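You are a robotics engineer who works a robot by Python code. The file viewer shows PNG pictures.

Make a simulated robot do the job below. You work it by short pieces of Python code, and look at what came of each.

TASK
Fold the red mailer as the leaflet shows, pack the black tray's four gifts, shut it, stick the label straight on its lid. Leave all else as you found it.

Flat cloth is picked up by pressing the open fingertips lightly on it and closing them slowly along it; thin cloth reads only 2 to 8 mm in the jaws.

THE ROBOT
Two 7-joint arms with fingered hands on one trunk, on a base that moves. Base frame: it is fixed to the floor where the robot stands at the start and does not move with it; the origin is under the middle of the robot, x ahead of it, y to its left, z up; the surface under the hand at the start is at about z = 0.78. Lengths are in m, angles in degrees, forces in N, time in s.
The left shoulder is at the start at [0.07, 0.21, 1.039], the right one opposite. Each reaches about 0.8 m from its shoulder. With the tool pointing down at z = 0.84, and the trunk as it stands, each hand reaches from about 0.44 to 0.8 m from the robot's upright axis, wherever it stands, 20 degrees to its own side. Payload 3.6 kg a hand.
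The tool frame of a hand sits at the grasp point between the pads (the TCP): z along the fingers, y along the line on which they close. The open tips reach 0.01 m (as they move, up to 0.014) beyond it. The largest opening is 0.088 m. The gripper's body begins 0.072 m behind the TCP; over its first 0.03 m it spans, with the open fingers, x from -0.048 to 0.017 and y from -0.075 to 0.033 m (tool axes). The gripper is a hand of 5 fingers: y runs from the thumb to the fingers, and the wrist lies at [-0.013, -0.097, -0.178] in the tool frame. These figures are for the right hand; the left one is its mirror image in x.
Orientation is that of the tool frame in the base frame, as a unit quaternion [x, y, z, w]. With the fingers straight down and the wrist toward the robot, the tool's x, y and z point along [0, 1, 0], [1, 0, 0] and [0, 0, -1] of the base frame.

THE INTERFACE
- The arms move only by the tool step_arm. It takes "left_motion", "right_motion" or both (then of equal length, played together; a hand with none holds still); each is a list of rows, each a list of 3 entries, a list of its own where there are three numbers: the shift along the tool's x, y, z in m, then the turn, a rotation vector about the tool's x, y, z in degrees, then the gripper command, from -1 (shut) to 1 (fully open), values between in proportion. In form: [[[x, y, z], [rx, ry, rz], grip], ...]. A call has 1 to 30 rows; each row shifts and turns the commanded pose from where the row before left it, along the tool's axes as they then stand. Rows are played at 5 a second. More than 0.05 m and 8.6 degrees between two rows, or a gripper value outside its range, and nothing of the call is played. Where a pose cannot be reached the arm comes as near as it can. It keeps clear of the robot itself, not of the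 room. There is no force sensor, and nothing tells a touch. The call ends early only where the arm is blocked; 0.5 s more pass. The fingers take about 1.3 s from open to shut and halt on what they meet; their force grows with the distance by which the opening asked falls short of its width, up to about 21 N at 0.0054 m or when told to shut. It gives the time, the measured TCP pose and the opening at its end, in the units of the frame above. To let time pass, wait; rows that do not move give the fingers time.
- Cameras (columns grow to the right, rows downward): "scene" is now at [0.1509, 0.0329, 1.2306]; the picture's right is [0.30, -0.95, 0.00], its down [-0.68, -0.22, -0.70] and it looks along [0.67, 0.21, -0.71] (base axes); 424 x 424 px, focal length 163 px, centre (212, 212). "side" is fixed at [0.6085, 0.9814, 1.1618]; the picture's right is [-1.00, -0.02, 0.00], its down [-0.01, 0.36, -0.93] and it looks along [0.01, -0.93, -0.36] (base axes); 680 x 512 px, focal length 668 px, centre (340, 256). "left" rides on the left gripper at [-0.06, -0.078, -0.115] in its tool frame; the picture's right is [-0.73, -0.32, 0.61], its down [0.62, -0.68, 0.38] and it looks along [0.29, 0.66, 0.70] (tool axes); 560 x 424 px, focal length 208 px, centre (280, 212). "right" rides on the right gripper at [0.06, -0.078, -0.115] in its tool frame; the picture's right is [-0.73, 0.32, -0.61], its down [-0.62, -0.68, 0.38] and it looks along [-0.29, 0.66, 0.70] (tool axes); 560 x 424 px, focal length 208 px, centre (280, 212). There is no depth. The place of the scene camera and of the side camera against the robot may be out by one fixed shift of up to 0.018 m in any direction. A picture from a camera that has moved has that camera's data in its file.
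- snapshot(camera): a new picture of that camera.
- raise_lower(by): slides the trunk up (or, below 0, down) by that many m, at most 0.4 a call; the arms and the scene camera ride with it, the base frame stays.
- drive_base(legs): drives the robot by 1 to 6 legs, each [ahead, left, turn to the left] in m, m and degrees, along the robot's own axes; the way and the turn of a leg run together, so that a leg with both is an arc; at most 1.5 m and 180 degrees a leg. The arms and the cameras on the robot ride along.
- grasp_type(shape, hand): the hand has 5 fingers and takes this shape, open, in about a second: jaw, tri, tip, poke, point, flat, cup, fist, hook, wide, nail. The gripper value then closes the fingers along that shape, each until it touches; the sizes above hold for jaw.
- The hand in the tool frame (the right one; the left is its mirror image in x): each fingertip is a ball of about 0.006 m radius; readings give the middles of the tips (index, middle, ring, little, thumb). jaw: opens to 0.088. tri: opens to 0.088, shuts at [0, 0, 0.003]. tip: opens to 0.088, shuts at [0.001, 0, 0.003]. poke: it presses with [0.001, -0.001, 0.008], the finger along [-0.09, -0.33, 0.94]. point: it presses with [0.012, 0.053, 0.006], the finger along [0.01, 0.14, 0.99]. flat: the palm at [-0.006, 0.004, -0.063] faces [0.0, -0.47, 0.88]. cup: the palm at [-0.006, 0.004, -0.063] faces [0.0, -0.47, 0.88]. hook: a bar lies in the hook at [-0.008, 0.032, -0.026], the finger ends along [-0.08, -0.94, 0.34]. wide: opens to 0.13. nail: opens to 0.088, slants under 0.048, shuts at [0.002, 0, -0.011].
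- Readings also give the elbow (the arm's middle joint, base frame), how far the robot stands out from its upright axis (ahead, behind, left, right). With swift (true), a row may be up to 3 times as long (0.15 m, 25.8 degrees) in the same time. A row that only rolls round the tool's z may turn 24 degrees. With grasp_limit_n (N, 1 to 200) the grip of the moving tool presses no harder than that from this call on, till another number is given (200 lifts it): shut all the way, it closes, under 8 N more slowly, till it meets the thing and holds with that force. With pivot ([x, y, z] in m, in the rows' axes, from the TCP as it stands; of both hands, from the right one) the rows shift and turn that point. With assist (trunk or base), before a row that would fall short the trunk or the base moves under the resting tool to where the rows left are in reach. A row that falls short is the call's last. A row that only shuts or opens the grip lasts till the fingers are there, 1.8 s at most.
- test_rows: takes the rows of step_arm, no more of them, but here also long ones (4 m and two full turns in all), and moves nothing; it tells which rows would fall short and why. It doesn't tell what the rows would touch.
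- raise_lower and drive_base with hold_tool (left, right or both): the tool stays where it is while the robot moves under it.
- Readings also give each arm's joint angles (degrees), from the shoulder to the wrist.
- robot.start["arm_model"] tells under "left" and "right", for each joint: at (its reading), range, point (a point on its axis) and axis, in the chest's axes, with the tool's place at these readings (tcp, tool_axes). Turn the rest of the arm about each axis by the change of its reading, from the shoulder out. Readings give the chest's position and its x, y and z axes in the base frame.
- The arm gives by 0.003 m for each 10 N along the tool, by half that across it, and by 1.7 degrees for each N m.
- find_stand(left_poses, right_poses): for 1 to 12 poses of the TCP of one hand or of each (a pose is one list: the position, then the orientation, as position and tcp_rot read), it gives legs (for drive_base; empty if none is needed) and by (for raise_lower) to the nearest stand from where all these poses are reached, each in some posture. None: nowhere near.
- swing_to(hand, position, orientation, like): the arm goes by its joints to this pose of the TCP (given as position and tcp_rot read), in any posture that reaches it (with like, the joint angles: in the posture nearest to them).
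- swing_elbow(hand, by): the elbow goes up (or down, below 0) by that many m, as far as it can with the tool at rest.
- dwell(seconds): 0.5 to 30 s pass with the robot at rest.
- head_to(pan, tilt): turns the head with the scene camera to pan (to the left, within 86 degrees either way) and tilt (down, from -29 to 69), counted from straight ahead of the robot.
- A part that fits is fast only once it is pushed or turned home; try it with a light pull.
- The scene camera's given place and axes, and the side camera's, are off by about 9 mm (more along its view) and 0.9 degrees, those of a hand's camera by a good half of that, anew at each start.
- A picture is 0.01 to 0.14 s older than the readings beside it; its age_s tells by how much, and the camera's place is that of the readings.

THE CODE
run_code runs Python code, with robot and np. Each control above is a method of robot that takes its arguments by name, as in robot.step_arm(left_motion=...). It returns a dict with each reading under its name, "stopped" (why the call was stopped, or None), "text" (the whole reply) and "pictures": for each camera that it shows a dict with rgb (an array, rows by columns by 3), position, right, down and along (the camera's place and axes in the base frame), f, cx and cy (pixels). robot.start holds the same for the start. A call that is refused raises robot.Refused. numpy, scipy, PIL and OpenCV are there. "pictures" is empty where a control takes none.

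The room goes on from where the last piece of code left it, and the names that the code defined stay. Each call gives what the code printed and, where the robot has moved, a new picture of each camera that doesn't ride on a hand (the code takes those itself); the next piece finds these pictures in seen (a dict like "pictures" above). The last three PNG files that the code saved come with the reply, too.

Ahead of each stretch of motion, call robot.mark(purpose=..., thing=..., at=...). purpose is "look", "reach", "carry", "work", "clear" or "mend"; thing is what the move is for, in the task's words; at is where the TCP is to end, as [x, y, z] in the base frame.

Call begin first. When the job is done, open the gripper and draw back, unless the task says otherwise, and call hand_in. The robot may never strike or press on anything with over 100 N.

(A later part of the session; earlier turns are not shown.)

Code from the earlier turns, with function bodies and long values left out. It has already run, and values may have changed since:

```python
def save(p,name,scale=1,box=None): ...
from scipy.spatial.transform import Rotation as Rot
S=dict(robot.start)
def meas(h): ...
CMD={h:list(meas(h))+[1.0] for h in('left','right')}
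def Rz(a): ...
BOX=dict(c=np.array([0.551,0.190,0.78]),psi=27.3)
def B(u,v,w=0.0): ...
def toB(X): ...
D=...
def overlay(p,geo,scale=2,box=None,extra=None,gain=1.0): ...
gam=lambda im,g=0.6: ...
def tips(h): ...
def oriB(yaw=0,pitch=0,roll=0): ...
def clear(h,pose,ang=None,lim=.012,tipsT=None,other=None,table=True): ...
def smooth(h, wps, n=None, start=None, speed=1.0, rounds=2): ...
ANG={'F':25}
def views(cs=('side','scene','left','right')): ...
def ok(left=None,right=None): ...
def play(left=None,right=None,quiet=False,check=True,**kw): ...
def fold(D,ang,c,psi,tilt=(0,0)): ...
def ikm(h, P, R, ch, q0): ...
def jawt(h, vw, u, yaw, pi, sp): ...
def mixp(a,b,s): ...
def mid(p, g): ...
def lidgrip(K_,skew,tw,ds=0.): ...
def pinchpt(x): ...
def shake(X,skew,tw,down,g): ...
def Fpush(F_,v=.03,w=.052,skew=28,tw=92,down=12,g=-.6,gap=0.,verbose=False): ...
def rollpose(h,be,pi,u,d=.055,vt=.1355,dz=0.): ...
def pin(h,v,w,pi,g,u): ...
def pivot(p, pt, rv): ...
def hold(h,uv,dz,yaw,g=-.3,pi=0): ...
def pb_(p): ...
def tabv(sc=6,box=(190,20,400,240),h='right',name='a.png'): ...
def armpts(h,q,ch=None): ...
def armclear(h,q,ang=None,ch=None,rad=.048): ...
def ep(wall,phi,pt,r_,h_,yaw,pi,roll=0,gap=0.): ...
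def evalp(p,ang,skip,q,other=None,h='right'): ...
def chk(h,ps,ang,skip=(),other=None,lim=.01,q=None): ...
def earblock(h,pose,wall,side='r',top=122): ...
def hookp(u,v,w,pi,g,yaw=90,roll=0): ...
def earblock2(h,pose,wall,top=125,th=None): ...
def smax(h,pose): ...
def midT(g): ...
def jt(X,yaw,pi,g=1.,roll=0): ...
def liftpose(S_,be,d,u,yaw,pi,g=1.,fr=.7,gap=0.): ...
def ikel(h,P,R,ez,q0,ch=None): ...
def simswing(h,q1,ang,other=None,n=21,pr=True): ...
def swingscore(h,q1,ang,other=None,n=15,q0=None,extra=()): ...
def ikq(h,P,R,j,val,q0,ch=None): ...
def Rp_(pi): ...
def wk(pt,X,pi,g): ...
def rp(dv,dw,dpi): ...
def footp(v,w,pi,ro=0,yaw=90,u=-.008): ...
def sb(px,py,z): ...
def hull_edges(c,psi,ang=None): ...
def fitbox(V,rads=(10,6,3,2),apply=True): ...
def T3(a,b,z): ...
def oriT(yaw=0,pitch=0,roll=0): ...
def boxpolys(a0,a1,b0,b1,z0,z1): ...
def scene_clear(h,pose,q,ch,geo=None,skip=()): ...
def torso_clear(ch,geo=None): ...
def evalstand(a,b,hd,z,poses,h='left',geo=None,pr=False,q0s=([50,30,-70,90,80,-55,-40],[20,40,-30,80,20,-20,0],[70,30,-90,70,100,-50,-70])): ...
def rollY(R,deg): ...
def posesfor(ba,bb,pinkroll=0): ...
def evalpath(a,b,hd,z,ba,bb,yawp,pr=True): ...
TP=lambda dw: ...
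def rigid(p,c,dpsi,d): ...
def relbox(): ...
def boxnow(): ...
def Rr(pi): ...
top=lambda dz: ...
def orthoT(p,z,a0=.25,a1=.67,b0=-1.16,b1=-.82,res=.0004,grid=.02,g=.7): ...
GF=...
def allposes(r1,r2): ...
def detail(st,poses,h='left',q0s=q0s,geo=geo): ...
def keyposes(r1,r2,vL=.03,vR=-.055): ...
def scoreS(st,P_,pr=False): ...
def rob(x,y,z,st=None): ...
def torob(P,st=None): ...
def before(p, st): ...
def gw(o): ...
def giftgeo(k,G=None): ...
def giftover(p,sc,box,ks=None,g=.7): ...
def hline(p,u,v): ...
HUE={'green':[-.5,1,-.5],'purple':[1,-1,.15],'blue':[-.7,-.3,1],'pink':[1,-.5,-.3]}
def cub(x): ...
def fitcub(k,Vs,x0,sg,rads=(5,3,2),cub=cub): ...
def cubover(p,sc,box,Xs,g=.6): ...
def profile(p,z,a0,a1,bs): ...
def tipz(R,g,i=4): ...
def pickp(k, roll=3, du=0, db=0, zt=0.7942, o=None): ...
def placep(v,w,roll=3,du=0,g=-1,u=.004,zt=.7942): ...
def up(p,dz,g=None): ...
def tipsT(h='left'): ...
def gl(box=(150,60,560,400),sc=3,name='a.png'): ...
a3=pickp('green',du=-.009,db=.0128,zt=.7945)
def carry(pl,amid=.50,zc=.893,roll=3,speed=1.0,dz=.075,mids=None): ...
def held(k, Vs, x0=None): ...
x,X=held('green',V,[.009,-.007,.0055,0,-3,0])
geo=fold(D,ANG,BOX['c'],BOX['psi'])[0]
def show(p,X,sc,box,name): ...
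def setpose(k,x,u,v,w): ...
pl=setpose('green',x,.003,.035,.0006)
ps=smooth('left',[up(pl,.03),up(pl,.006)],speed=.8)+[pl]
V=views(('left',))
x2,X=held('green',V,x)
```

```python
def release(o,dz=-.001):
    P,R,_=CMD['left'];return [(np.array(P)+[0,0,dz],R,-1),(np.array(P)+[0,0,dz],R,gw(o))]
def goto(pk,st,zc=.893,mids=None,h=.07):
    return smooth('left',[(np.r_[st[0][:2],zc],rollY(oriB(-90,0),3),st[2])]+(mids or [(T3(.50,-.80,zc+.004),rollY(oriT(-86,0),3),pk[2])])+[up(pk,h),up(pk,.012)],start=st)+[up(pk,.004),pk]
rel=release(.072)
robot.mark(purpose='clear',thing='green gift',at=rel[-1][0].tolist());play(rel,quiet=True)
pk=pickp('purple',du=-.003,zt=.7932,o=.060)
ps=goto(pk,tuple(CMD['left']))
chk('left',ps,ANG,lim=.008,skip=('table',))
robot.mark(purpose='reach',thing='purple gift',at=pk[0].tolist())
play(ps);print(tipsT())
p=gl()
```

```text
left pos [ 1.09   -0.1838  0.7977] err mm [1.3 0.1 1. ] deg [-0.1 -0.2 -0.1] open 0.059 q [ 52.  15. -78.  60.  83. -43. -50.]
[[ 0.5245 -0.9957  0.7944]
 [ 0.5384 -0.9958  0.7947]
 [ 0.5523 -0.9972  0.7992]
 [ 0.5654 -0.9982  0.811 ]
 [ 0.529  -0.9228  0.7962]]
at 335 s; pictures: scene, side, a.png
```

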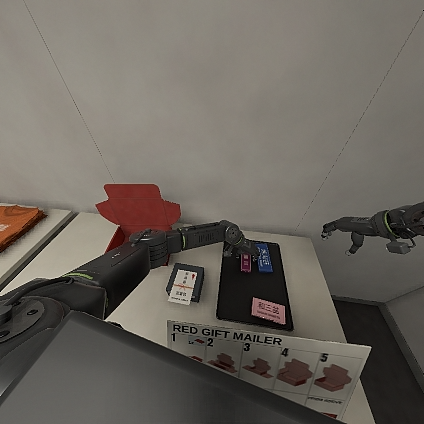

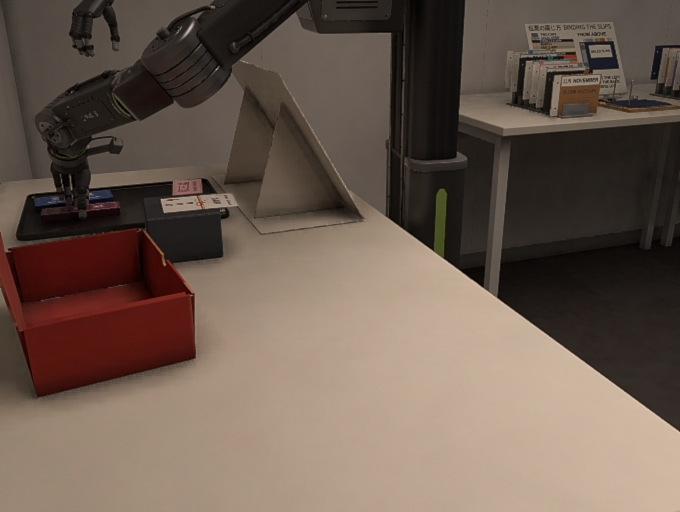

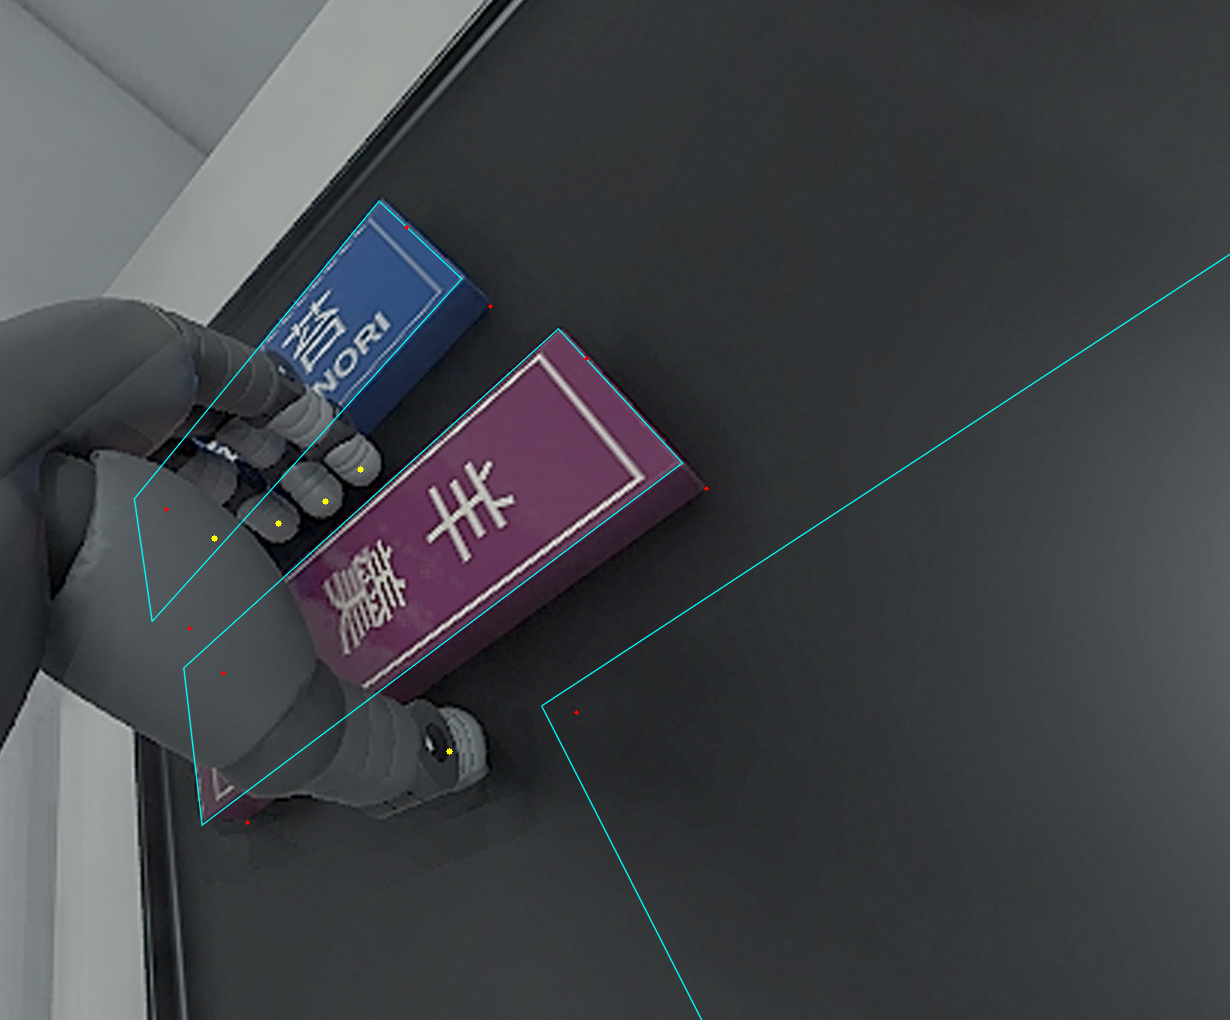

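```python
play([(pk[0],pk[1],-1)],grasp_limit_n=16);print(tipsT())
if .034<S['left_opening']<.046:
    pl=placep(.033,.0135,du=-.004)
    robot.mark(purpose='carry',thing='purple gift',at=pl[0].tolist())
    play(carry(pl,dz=.062))
    V=views(('left','side','scene'));x,X=held('purple',V,[.003,0,.005,0,-3,0]);print(toB(X).round(4))
    show(V[0],X,2.4,None,'a.png');show(V[1],X,4,(0,130,300,420),'b.png')
```

```text
left pos [ 1.09   -0.1834  0.7976] err mm [1.3 0.5 0.9] deg [ 0.1 -0.1 -0.1] open 0.0371 q [ 52.  15. -77.  60.  83. -43. -50.]
[[ 0.525  -0.9836  0.7933]
 [ 0.5392 -0.9847  0.795 ]
 [ 0.5519 -0.983   0.7985]
 [ 0.5651 -0.9814  0.8089]
 [ 0.5283 -0.9343  0.7948]]
left pos [0.8875 0.2898 0.8718] err mm [-2.1  1.1  1.6] deg [-0.5  0.2 -0.1] open 0.0342 q [  39.   72.  -62.   63.  129.  -64. -104.]
purple [-0.0004  0.0054  0.0088 -0.6678 -2.6693 -0.2105] [14, 4, 5] res 0.44
[[ 0.0661  0.0092  0.0866]
 [ 0.0661  0.0505  0.0858]
 [-0.0687  0.0502  0.0859]
 [-0.0686  0.0089  0.0866]
 [ 0.0661  0.0089  0.0731]
 [ 0.066   0.0502  0.0723]
 [-0.0687  0.05    0.0724]
 [-0.0686  0.0087  0.0731]]
at 341 s; pictures: scene, side, a.png, b.png
```

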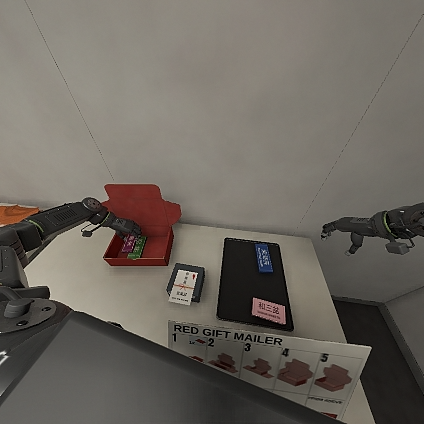

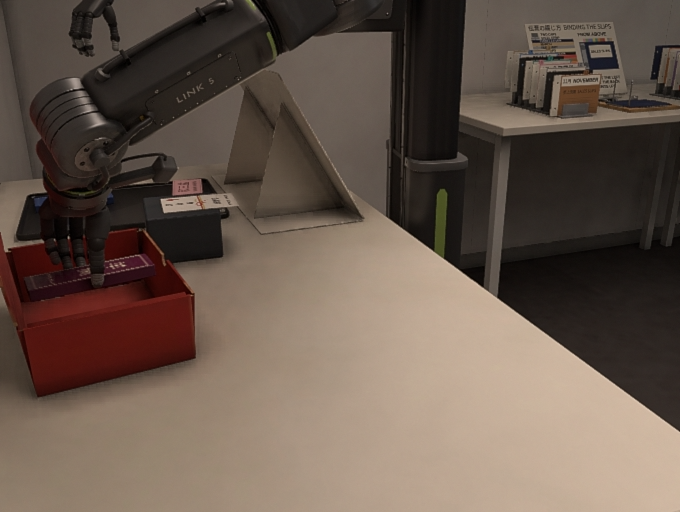

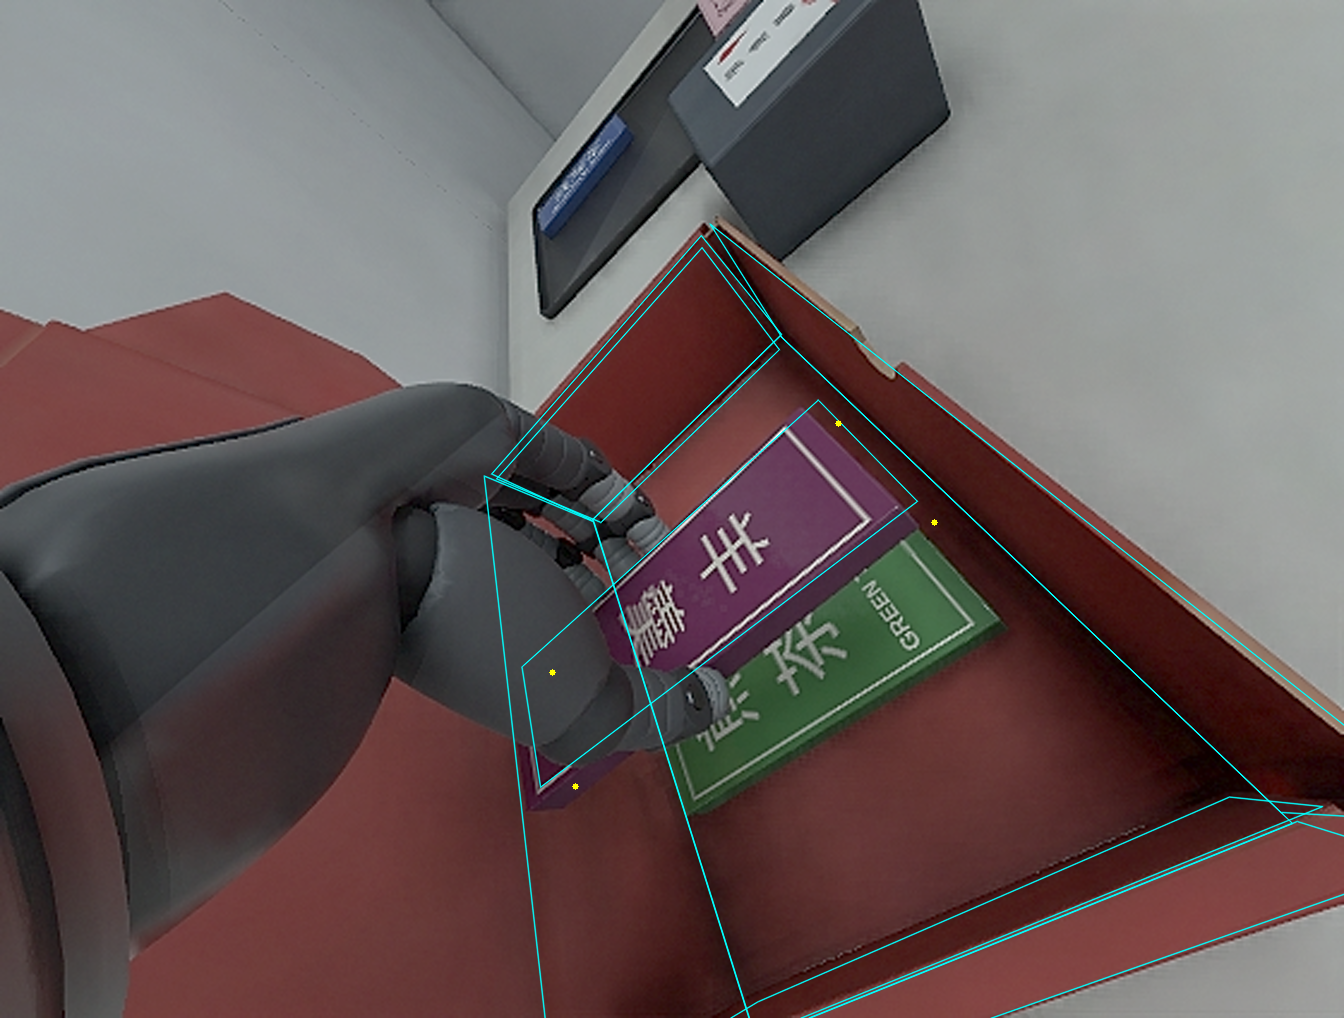

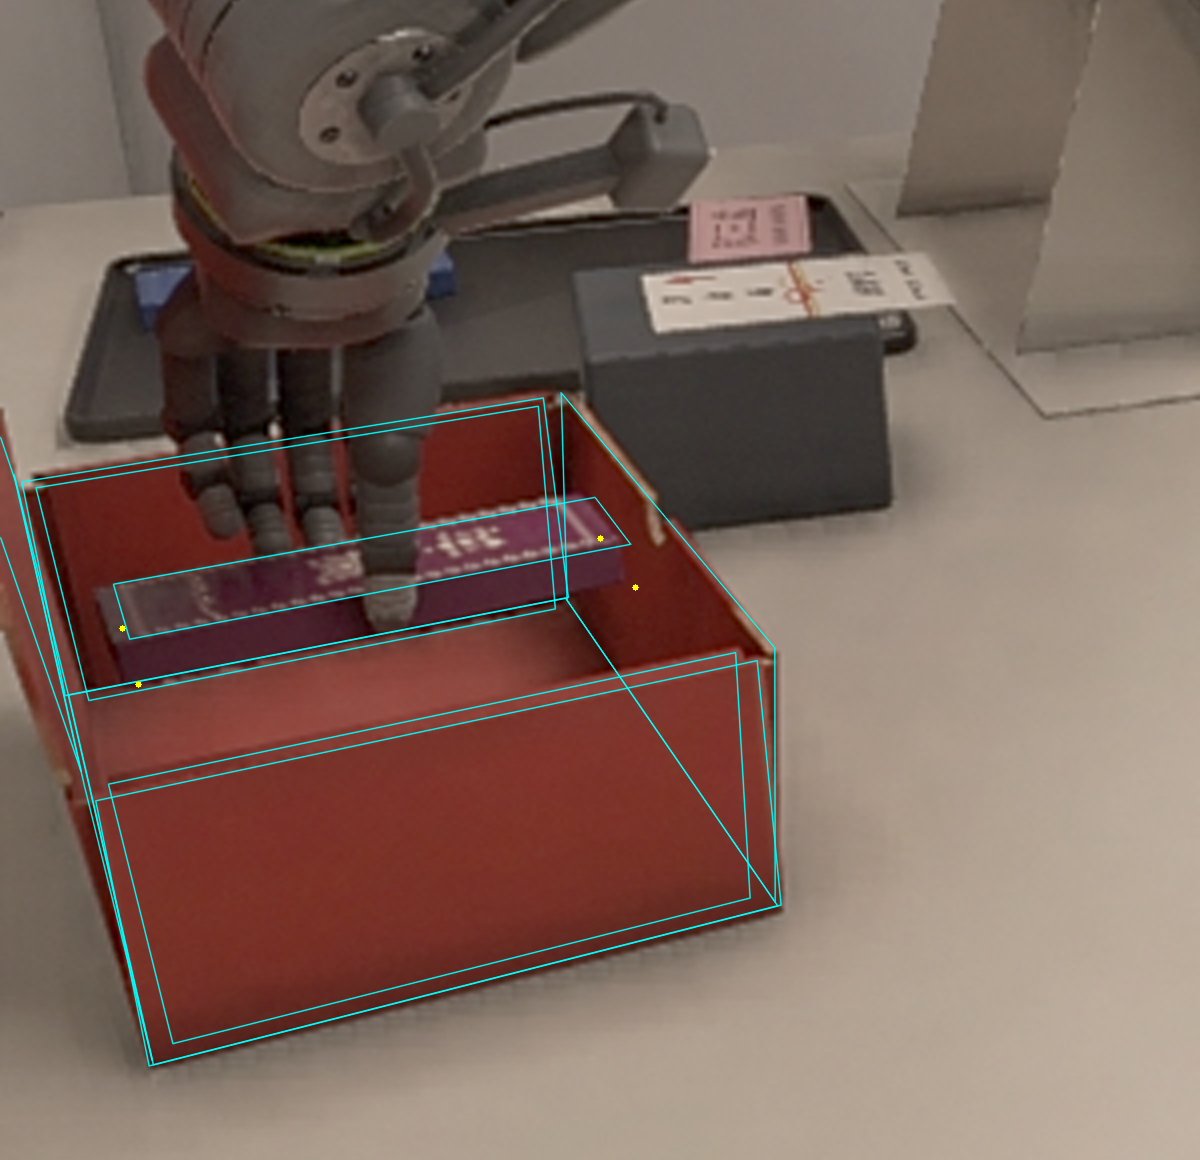

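```python
HUE['purple']=[-.05,-.95,1]
x,X=held('purple',V,[.004,.002,.007,0,-3,0]);print(toB(X).round(4))
show(V[0],X,2.4,None,'a.png')
def inbox(k,Vs,u,v,w):
    G=GF[k];c=np.array([[1,1],[1,-1],[-1,-1],[-1,1]])*[G['L']/2,G['W']/2];X0=np.r_[np.c_[c,np.full(4,G['H'])],np.c_[c,np.zeros(4)]]
    f=lambda x:(X0@Rz(x[3]).T+x[:3])@Rz(BOX['psi']).T+BOX['c']
    return fitcub(k,Vs,[u,v,w,0],[.006,.006,.001,4],cub=f)
xg=inbox('green',V[:1],.002,.034,0)
```

```text
purple [ 0.0032  0.0028  0.0083  2.8121 -2.8762 -2.3969] [28, 21, 8] res 0.34
[[ 0.0705  0.014   0.0859]
 [ 0.0688  0.0553  0.0876]
 [-0.0658  0.0497  0.0881]
 [-0.0641  0.0085  0.0863]
 [ 0.0705  0.0146  0.0724]
 [ 0.0687  0.0558  0.0741]
 [-0.0659  0.0503  0.0746]
 [-0.0642  0.009   0.0728]]
green [ 0.002   0.0327  0.0024 -0.3791] [29] res 0.09
at 341 s; pictures: a.png
```

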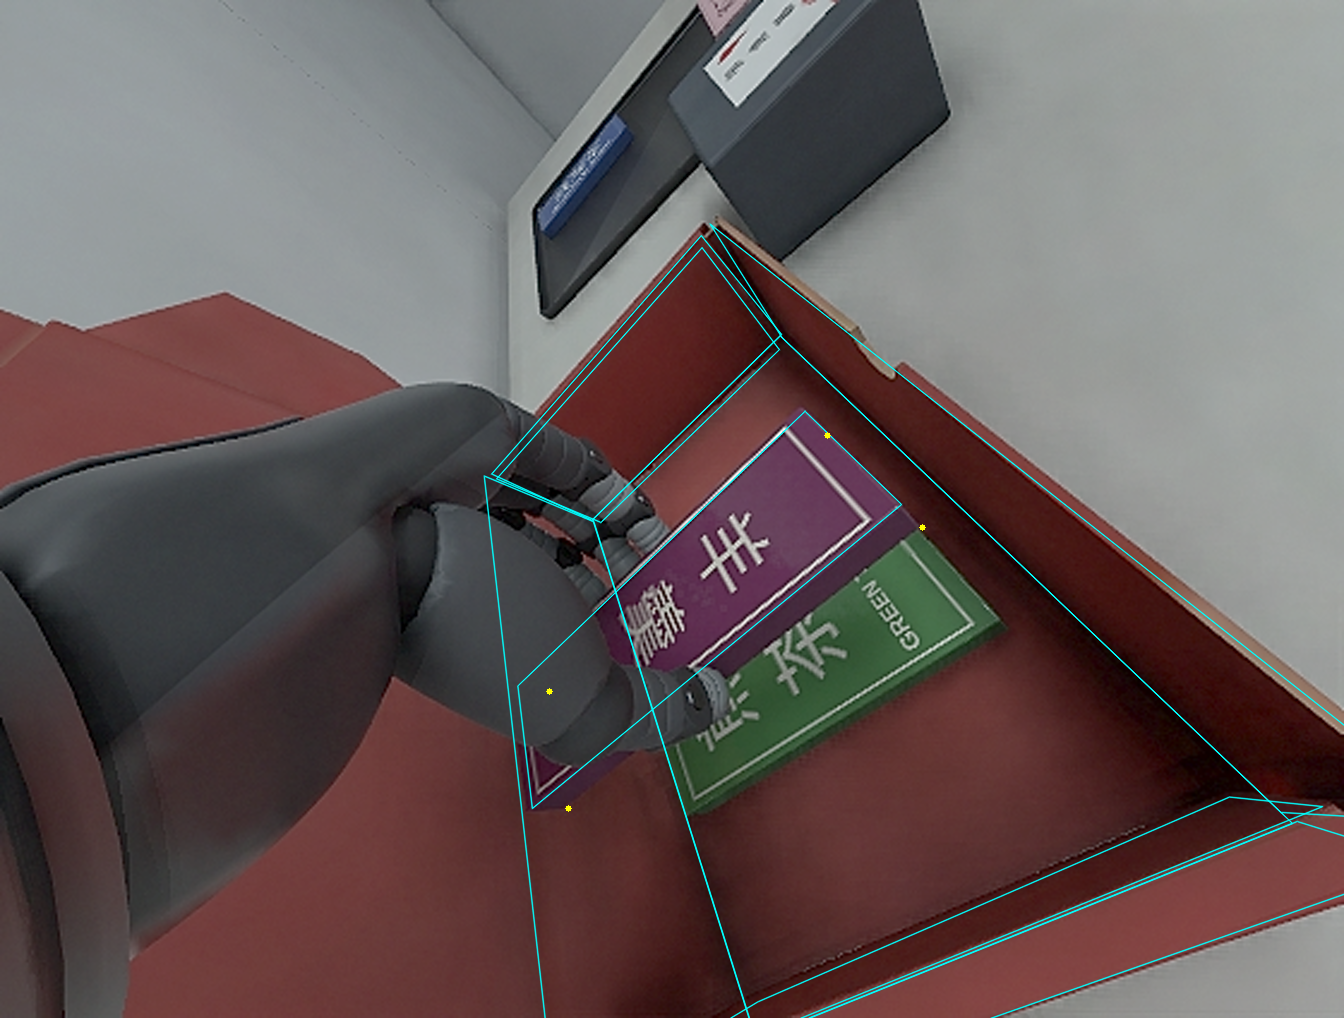

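```python
x[3]=1.5
pl=setpose('purple',x,.002,.0327,.0145)
ps=smooth('left',[up(pl,.03),up(pl,.006)],speed=.8)+[pl]
chk('left',ps,ANG,lim=.008)
play(ps);print(toB(tips('left')).round(4))
V=views(('left',));x2,X=held('purple',V,x);print(toB(X).round(4));show(V[0],X,2.0,None,'a.png')
if abs(toB(X)[4:,2].mean()-.0155)<.004:
    rel=release(.058,dz=0)[1:]
    robot.mark(purpose='clear',thing='purple gift',at=rel[-1][0].tolist());play(rel,quiet=True)
    pk=pickp('blue',roll=5,du=-.003,zt=.7934,o=.074)
    ps=goto(pk,tuple(CMD['left']))
    chk('left',ps,ANG,lim=.008,skip=('table',))
    robot.mark(purpose='reach',thing='blue gift',at=pk[0].tolist())
    play(ps);print(tipsT())
    p=gl(name='b.png')
```

```text
left pos [0.888  0.2911 0.8112] err mm [ 1.1  0.7 -1.6] deg [0.1 0.2 0.3] open 0.0342 q [  36.   62.  -61.   47.  129.  -68. -115.]
[[-0.0049  0.0116  0.0257]
 [ 0.0076  0.012   0.0256]
 [ 0.0234  0.0115  0.0299]
 [ 0.0346  0.0154  0.0405]
 [ 0.0003  0.0613  0.025 ]]
purple [ 0.002   0.      0.0046  7.2346 -3.0843 -1.8469] [31] res 0.06
[[ 0.0694  0.0144  0.0275]
 [ 0.0695  0.0555  0.0317]
 [-0.0653  0.0557  0.0323]
 [-0.0654  0.0146  0.028 ]
 [ 0.0693  0.0158  0.014 ]
 [ 0.0694  0.0569  0.0183]
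 [-0.0653  0.0571  0.0189]
 [-0.0654  0.016   0.0146]]
left pos [ 1.1273 -0.253   0.7957] err mm [-1.5 -0.3 -1.2] deg [-0.1  0.1 -0.3] open 0.0732 q [ 55.  -1. -80.  42.  82. -38. -48.]
[[ 0.5393 -1.081   0.7924]
 [ 0.5538 -1.0801  0.7934]
 [ 0.5666 -1.0791  0.7969]
 [ 0.5786 -1.0783  0.8118]
 [ 0.537  -0.9933  0.794 ]]
at 349 s; pictures: scene, side, a.png, b.png
```

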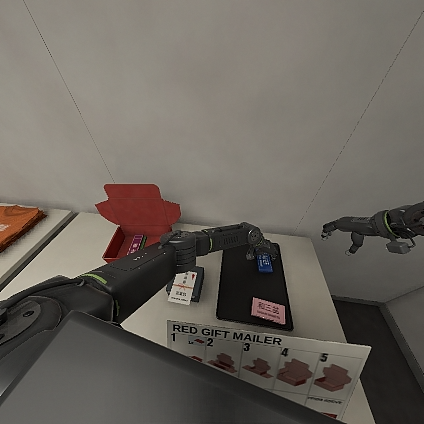

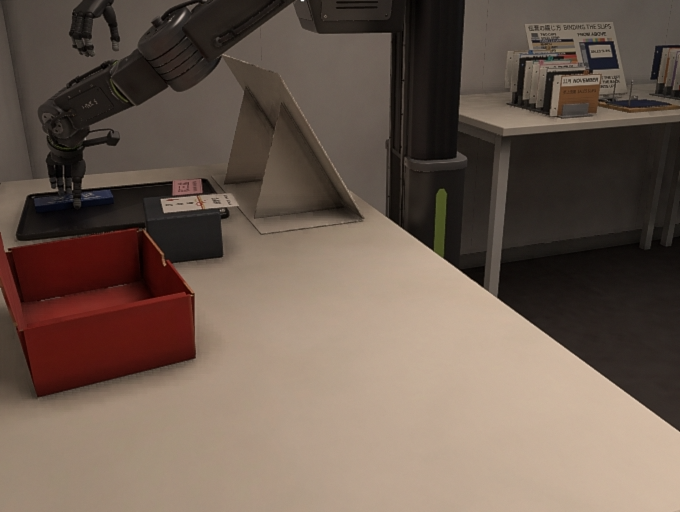

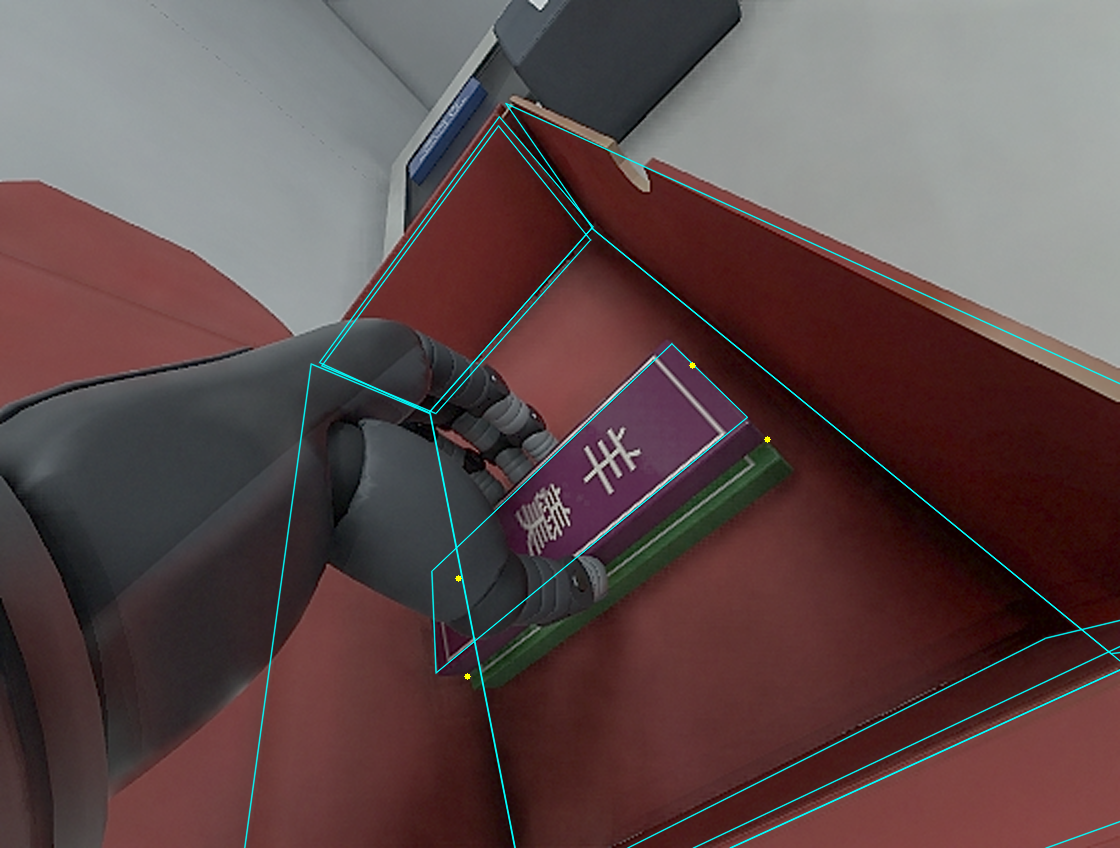

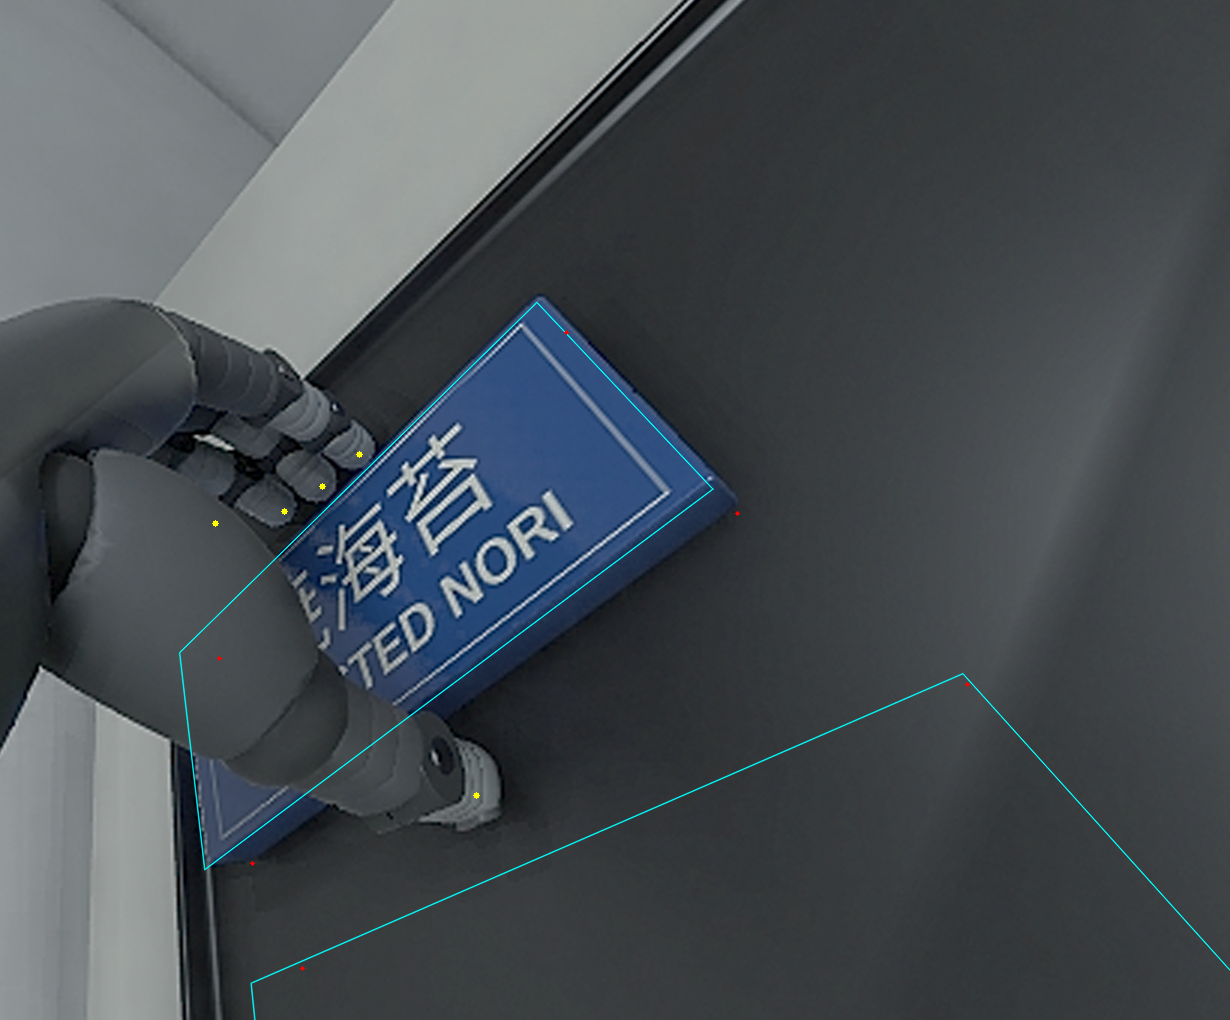

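```python
play([(pk[0],pk[1],-1)],grasp_limit_n=16);print(tipsT())
if .05<S['left_opening']<.062:
    pl=placep(-.054,0,roll=5,du=-.005)
    robot.mark(purpose='carry',thing='blue gift',at=pl[0].tolist())
    ps=carry(pl,dz=.075,roll=5);chk('left',ps,ANG,lim=.012)
    play(ps)
    GF['blue']['H']=.0145
    V=views(('left','side','scene'));x,X=held('blue',V,[.002,0,.005,0,-5,-1]);print(toB(X).round(4))
    show(V[0],X,2.4,None,'a.png');show(V[1],X,4,(0,130,300,420),'b.png')
```

```text
left pos [ 1.1272 -0.2528  0.7956] err mm [-1.6 -0.1 -1.3] deg [-0.1  0.1 -0.3] open 0.0519 q [ 55.  -1. -80.  42.  82. -38. -48.]
[[ 0.5376 -1.069   0.7921]
 [ 0.5508 -1.0682  0.7931]
 [ 0.565  -1.0664  0.7981]
 [ 0.577  -1.0635  0.8089]
 [ 0.537  -1.0047  0.7926]]
left pos [0.931  0.2115 0.8694] err mm [-0.6 -1.  -0.3] deg [-0.2  0.2 -0.2] open 0.0504 q [ 44.  72. -69.  79. 123. -51. -91.]
blue [ 0.0024  0.0009  0.0046  0.6895 -3.9493 -1.1101] [42, 31, 10] res 0.26
[[ 0.0706 -0.0829  0.0894]
 [ 0.0696 -0.0259  0.09  ]
 [-0.0693 -0.0282  0.0881]
 [-0.0684 -0.0852  0.0875]
 [ 0.0708 -0.0827  0.0749]
 [ 0.0698 -0.0257  0.0755]
 [-0.0691 -0.028   0.0736]
 [-0.0682 -0.085   0.073 ]]
at 355 s; pictures: scene, side, a.png, b.png
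```

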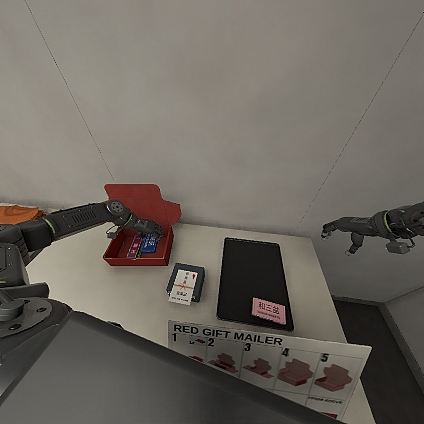

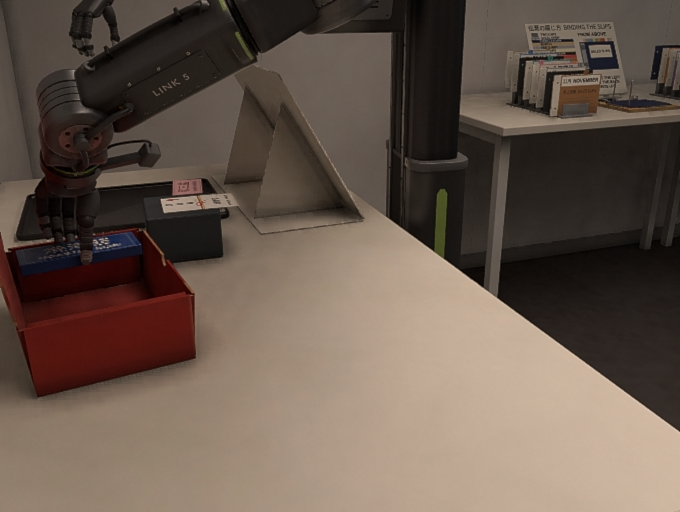

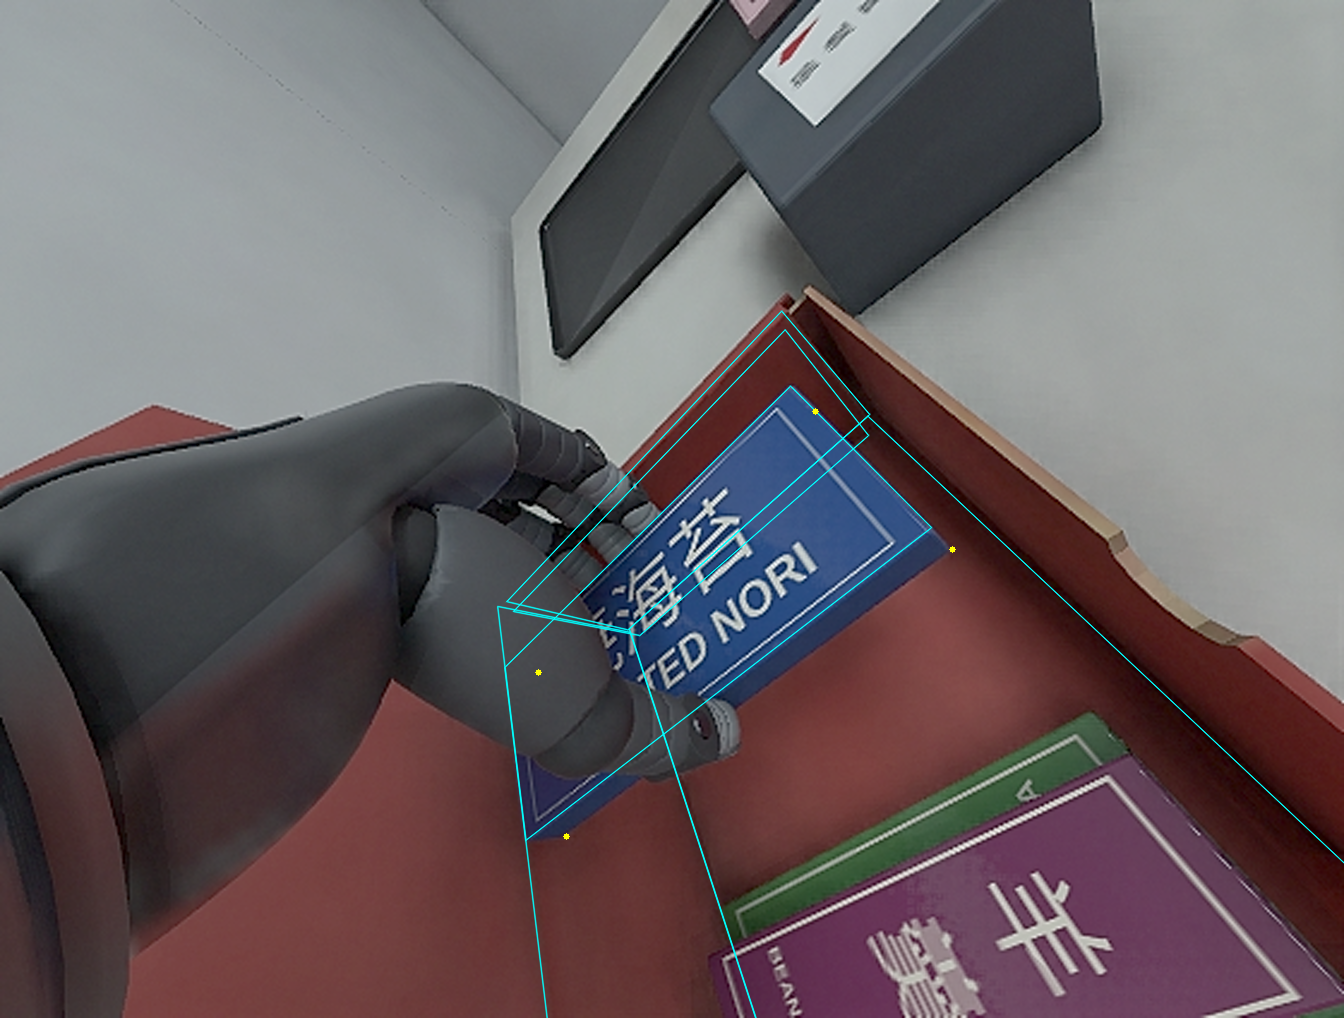

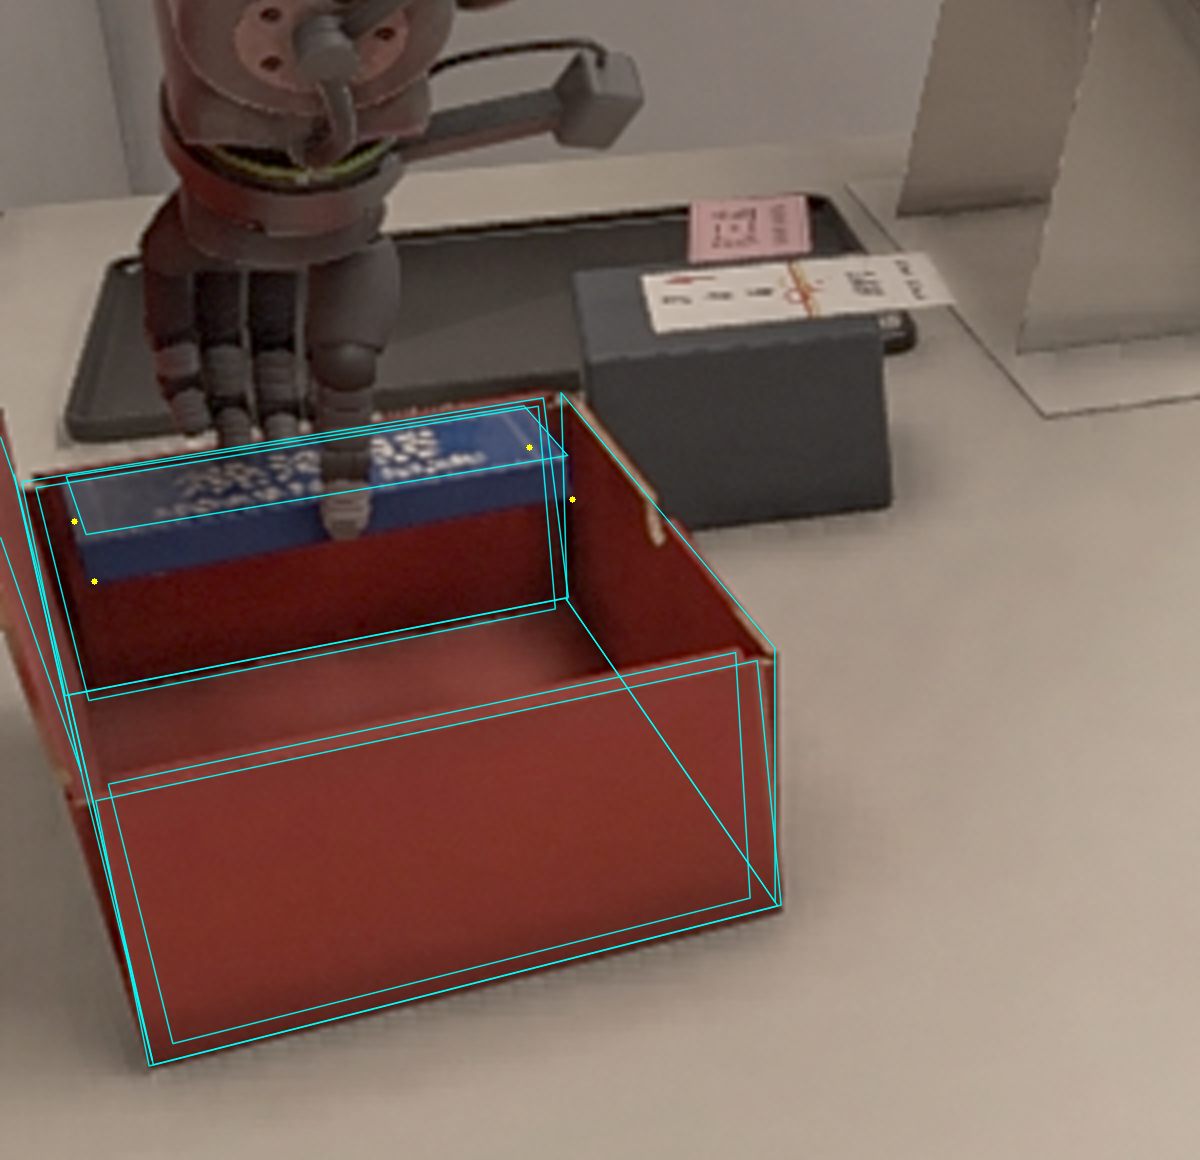

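```python
pl=setpose('blue',x,.003,-.054,.0008)
ps=smooth('left',[up(pl,.03),up(pl,.006)],speed=.8)+[pl]
chk('left',ps,ANG,lim=.008)
play(ps);print(toB(tips('left')).round(4))
V=views(('left',));x2,X=held('blue',V,x);print(toB(X).round(4));show(V[0],X,2.0,None,'a.png')
st=(pl[0],pl[1],gw(.069))
for roll in (4,10,20):
    pk=pickp('pink',roll=roll,du=.002,db=-.003,zt=.7936+roll*.00006,o=.072)
    mids=[(T3(.49,-.80,.90),rollY(oriT(-112,0),roll*.5),pk[2]),(T3(.41,-.98,.885),rollY(oriT(-160,0),roll),pk[2])]
    ps=goto(pk,st,mids=mids,h=.05);q=np.array(S['left_joint angles']);mn={}
    for p in ps:
        q,e=ikm('left',p[0],p[1],None,q)
        for k,v in scene_clear('left',p,q,None,geo,skip=('table',)).items(): mn[k]=np.minimum(mn.get(k,[9,9]),v).round(3)
    print(roll,len(ps),q.round(),round(e,1),mn,clear('left',ps[-3],None,other=tuple(CMD['right']),table=False),ok(ps))
```

```text
l 3 [ 0.    -0.053  0.012] [  39.   61.  -69.   61.  127.  -53. -103.] 0.0 ['base~it 3', 'table~it 7']
left pos [0.9312 0.2137 0.797 ] err mm [-1.1 -0.3  1. ] deg [-0.2 -0.2  0.2] open 0.0498 q [  38.   62.  -67.   63.  126.  -52. -102.]
[[-0.0058 -0.0833  0.0101]
 [ 0.009  -0.0841  0.0115]
 [ 0.0214 -0.0837  0.0161]
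 [ 0.0336 -0.0795  0.0264]
 [ 0.0004 -0.019   0.0101]]
blue [ 0.0026  0.0007  0.0045  1.7802 -4.1005 -0.9779] [41] res 0.08
[[ 0.0718 -0.082   0.016 ]
 [ 0.0716 -0.025   0.0168]
 [-0.0674 -0.0253  0.017 ]
 [-0.0672 -0.0823  0.0161]
 [ 0.0717 -0.0818  0.0015]
 [ 0.0716 -0.0248  0.0023]
 [-0.0674 -0.0251  0.0025]
 [-0.0673 -0.0821  0.0016]]
4 21 [  67.  -19. -123.   42.  130.  -73. -129.] 0.0 {'leaf': array([0.022, 0.089]), 'block': array([0.051, 0.139]), 'box': array([0.005, 0.04 ])} [] OK
10 21 [  68.  -14. -122.   49.  132.  -67. -133.] 0.0 {'leaf': array([0.023, 0.096]), 'block': array([0.051, 0.135]), 'box': array([0.005, 0.04 ])} [] OK
20 21 [  67.   -7. -118.   57.  131.  -61. -139.] 0.0 {'leaf': array([0.023, 0.098]), 'block': array([0.051, 0.127]), 'box': array([0.005, 0.04 ])} [] OK
at 356 s; pictures: scene, side, a.png
```

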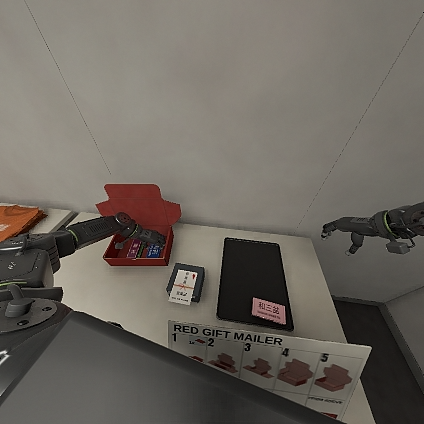

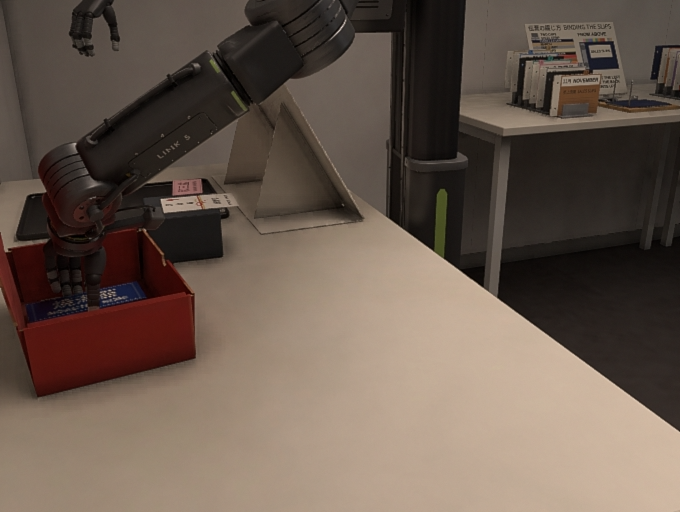

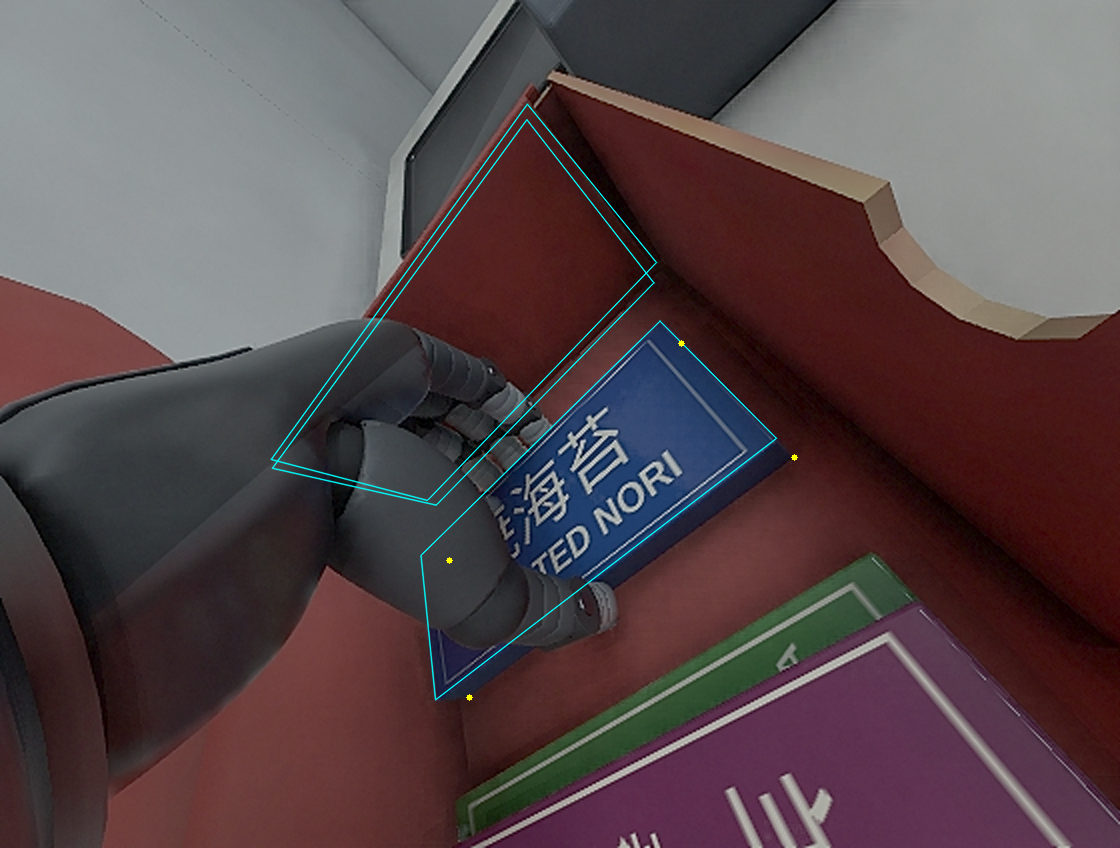

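```python
rel=release(.069,dz=-.0008)[1:]
rel=[(CMD['left'][0]+np.array([0,0,-.0008]),CMD['left'][1],-1),rel[0]]
robot.mark(purpose='clear',thing='blue gift',at=rel[-1][0].tolist());play(rel,quiet=True)
roll=8
pk=pickp('pink',roll=roll,du=.001,db=-.003,zt=.7938,o=.072)
mids=[(T3(.49,-.80,.90),rollY(oriT(-112,0),roll*.5),pk[2]),(T3(.41,-.98,.885),rollY(oriT(-160,0),roll),pk[2])]
ps=goto(pk,tuple(CMD['left']),mids=mids,h=.05)
robot.mark(purpose='reach',thing='pink gift',at=pk[0].tolist())
play(ps);print(tipsT())
p=gl(box=(150,20,560,400))
```

```text
left pos [ 0.9311 -0.3282  0.7971] err mm [ 0.3  0.1 -0.2] deg [-0.   0.1 -0.1] open 0.0714 q [  58.  -11. -100.   49.  104.  -79. -125.]
[[ 0.2905 -1.0286  0.7937]
 [ 0.2875 -1.0432  0.7954]
 [ 0.2858 -1.0565  0.7995]
 [ 0.2844 -1.0678  0.8146]
 [ 0.3726 -1.0458  0.7951]]
at 363 s; pictures: scene, side, a.png
```

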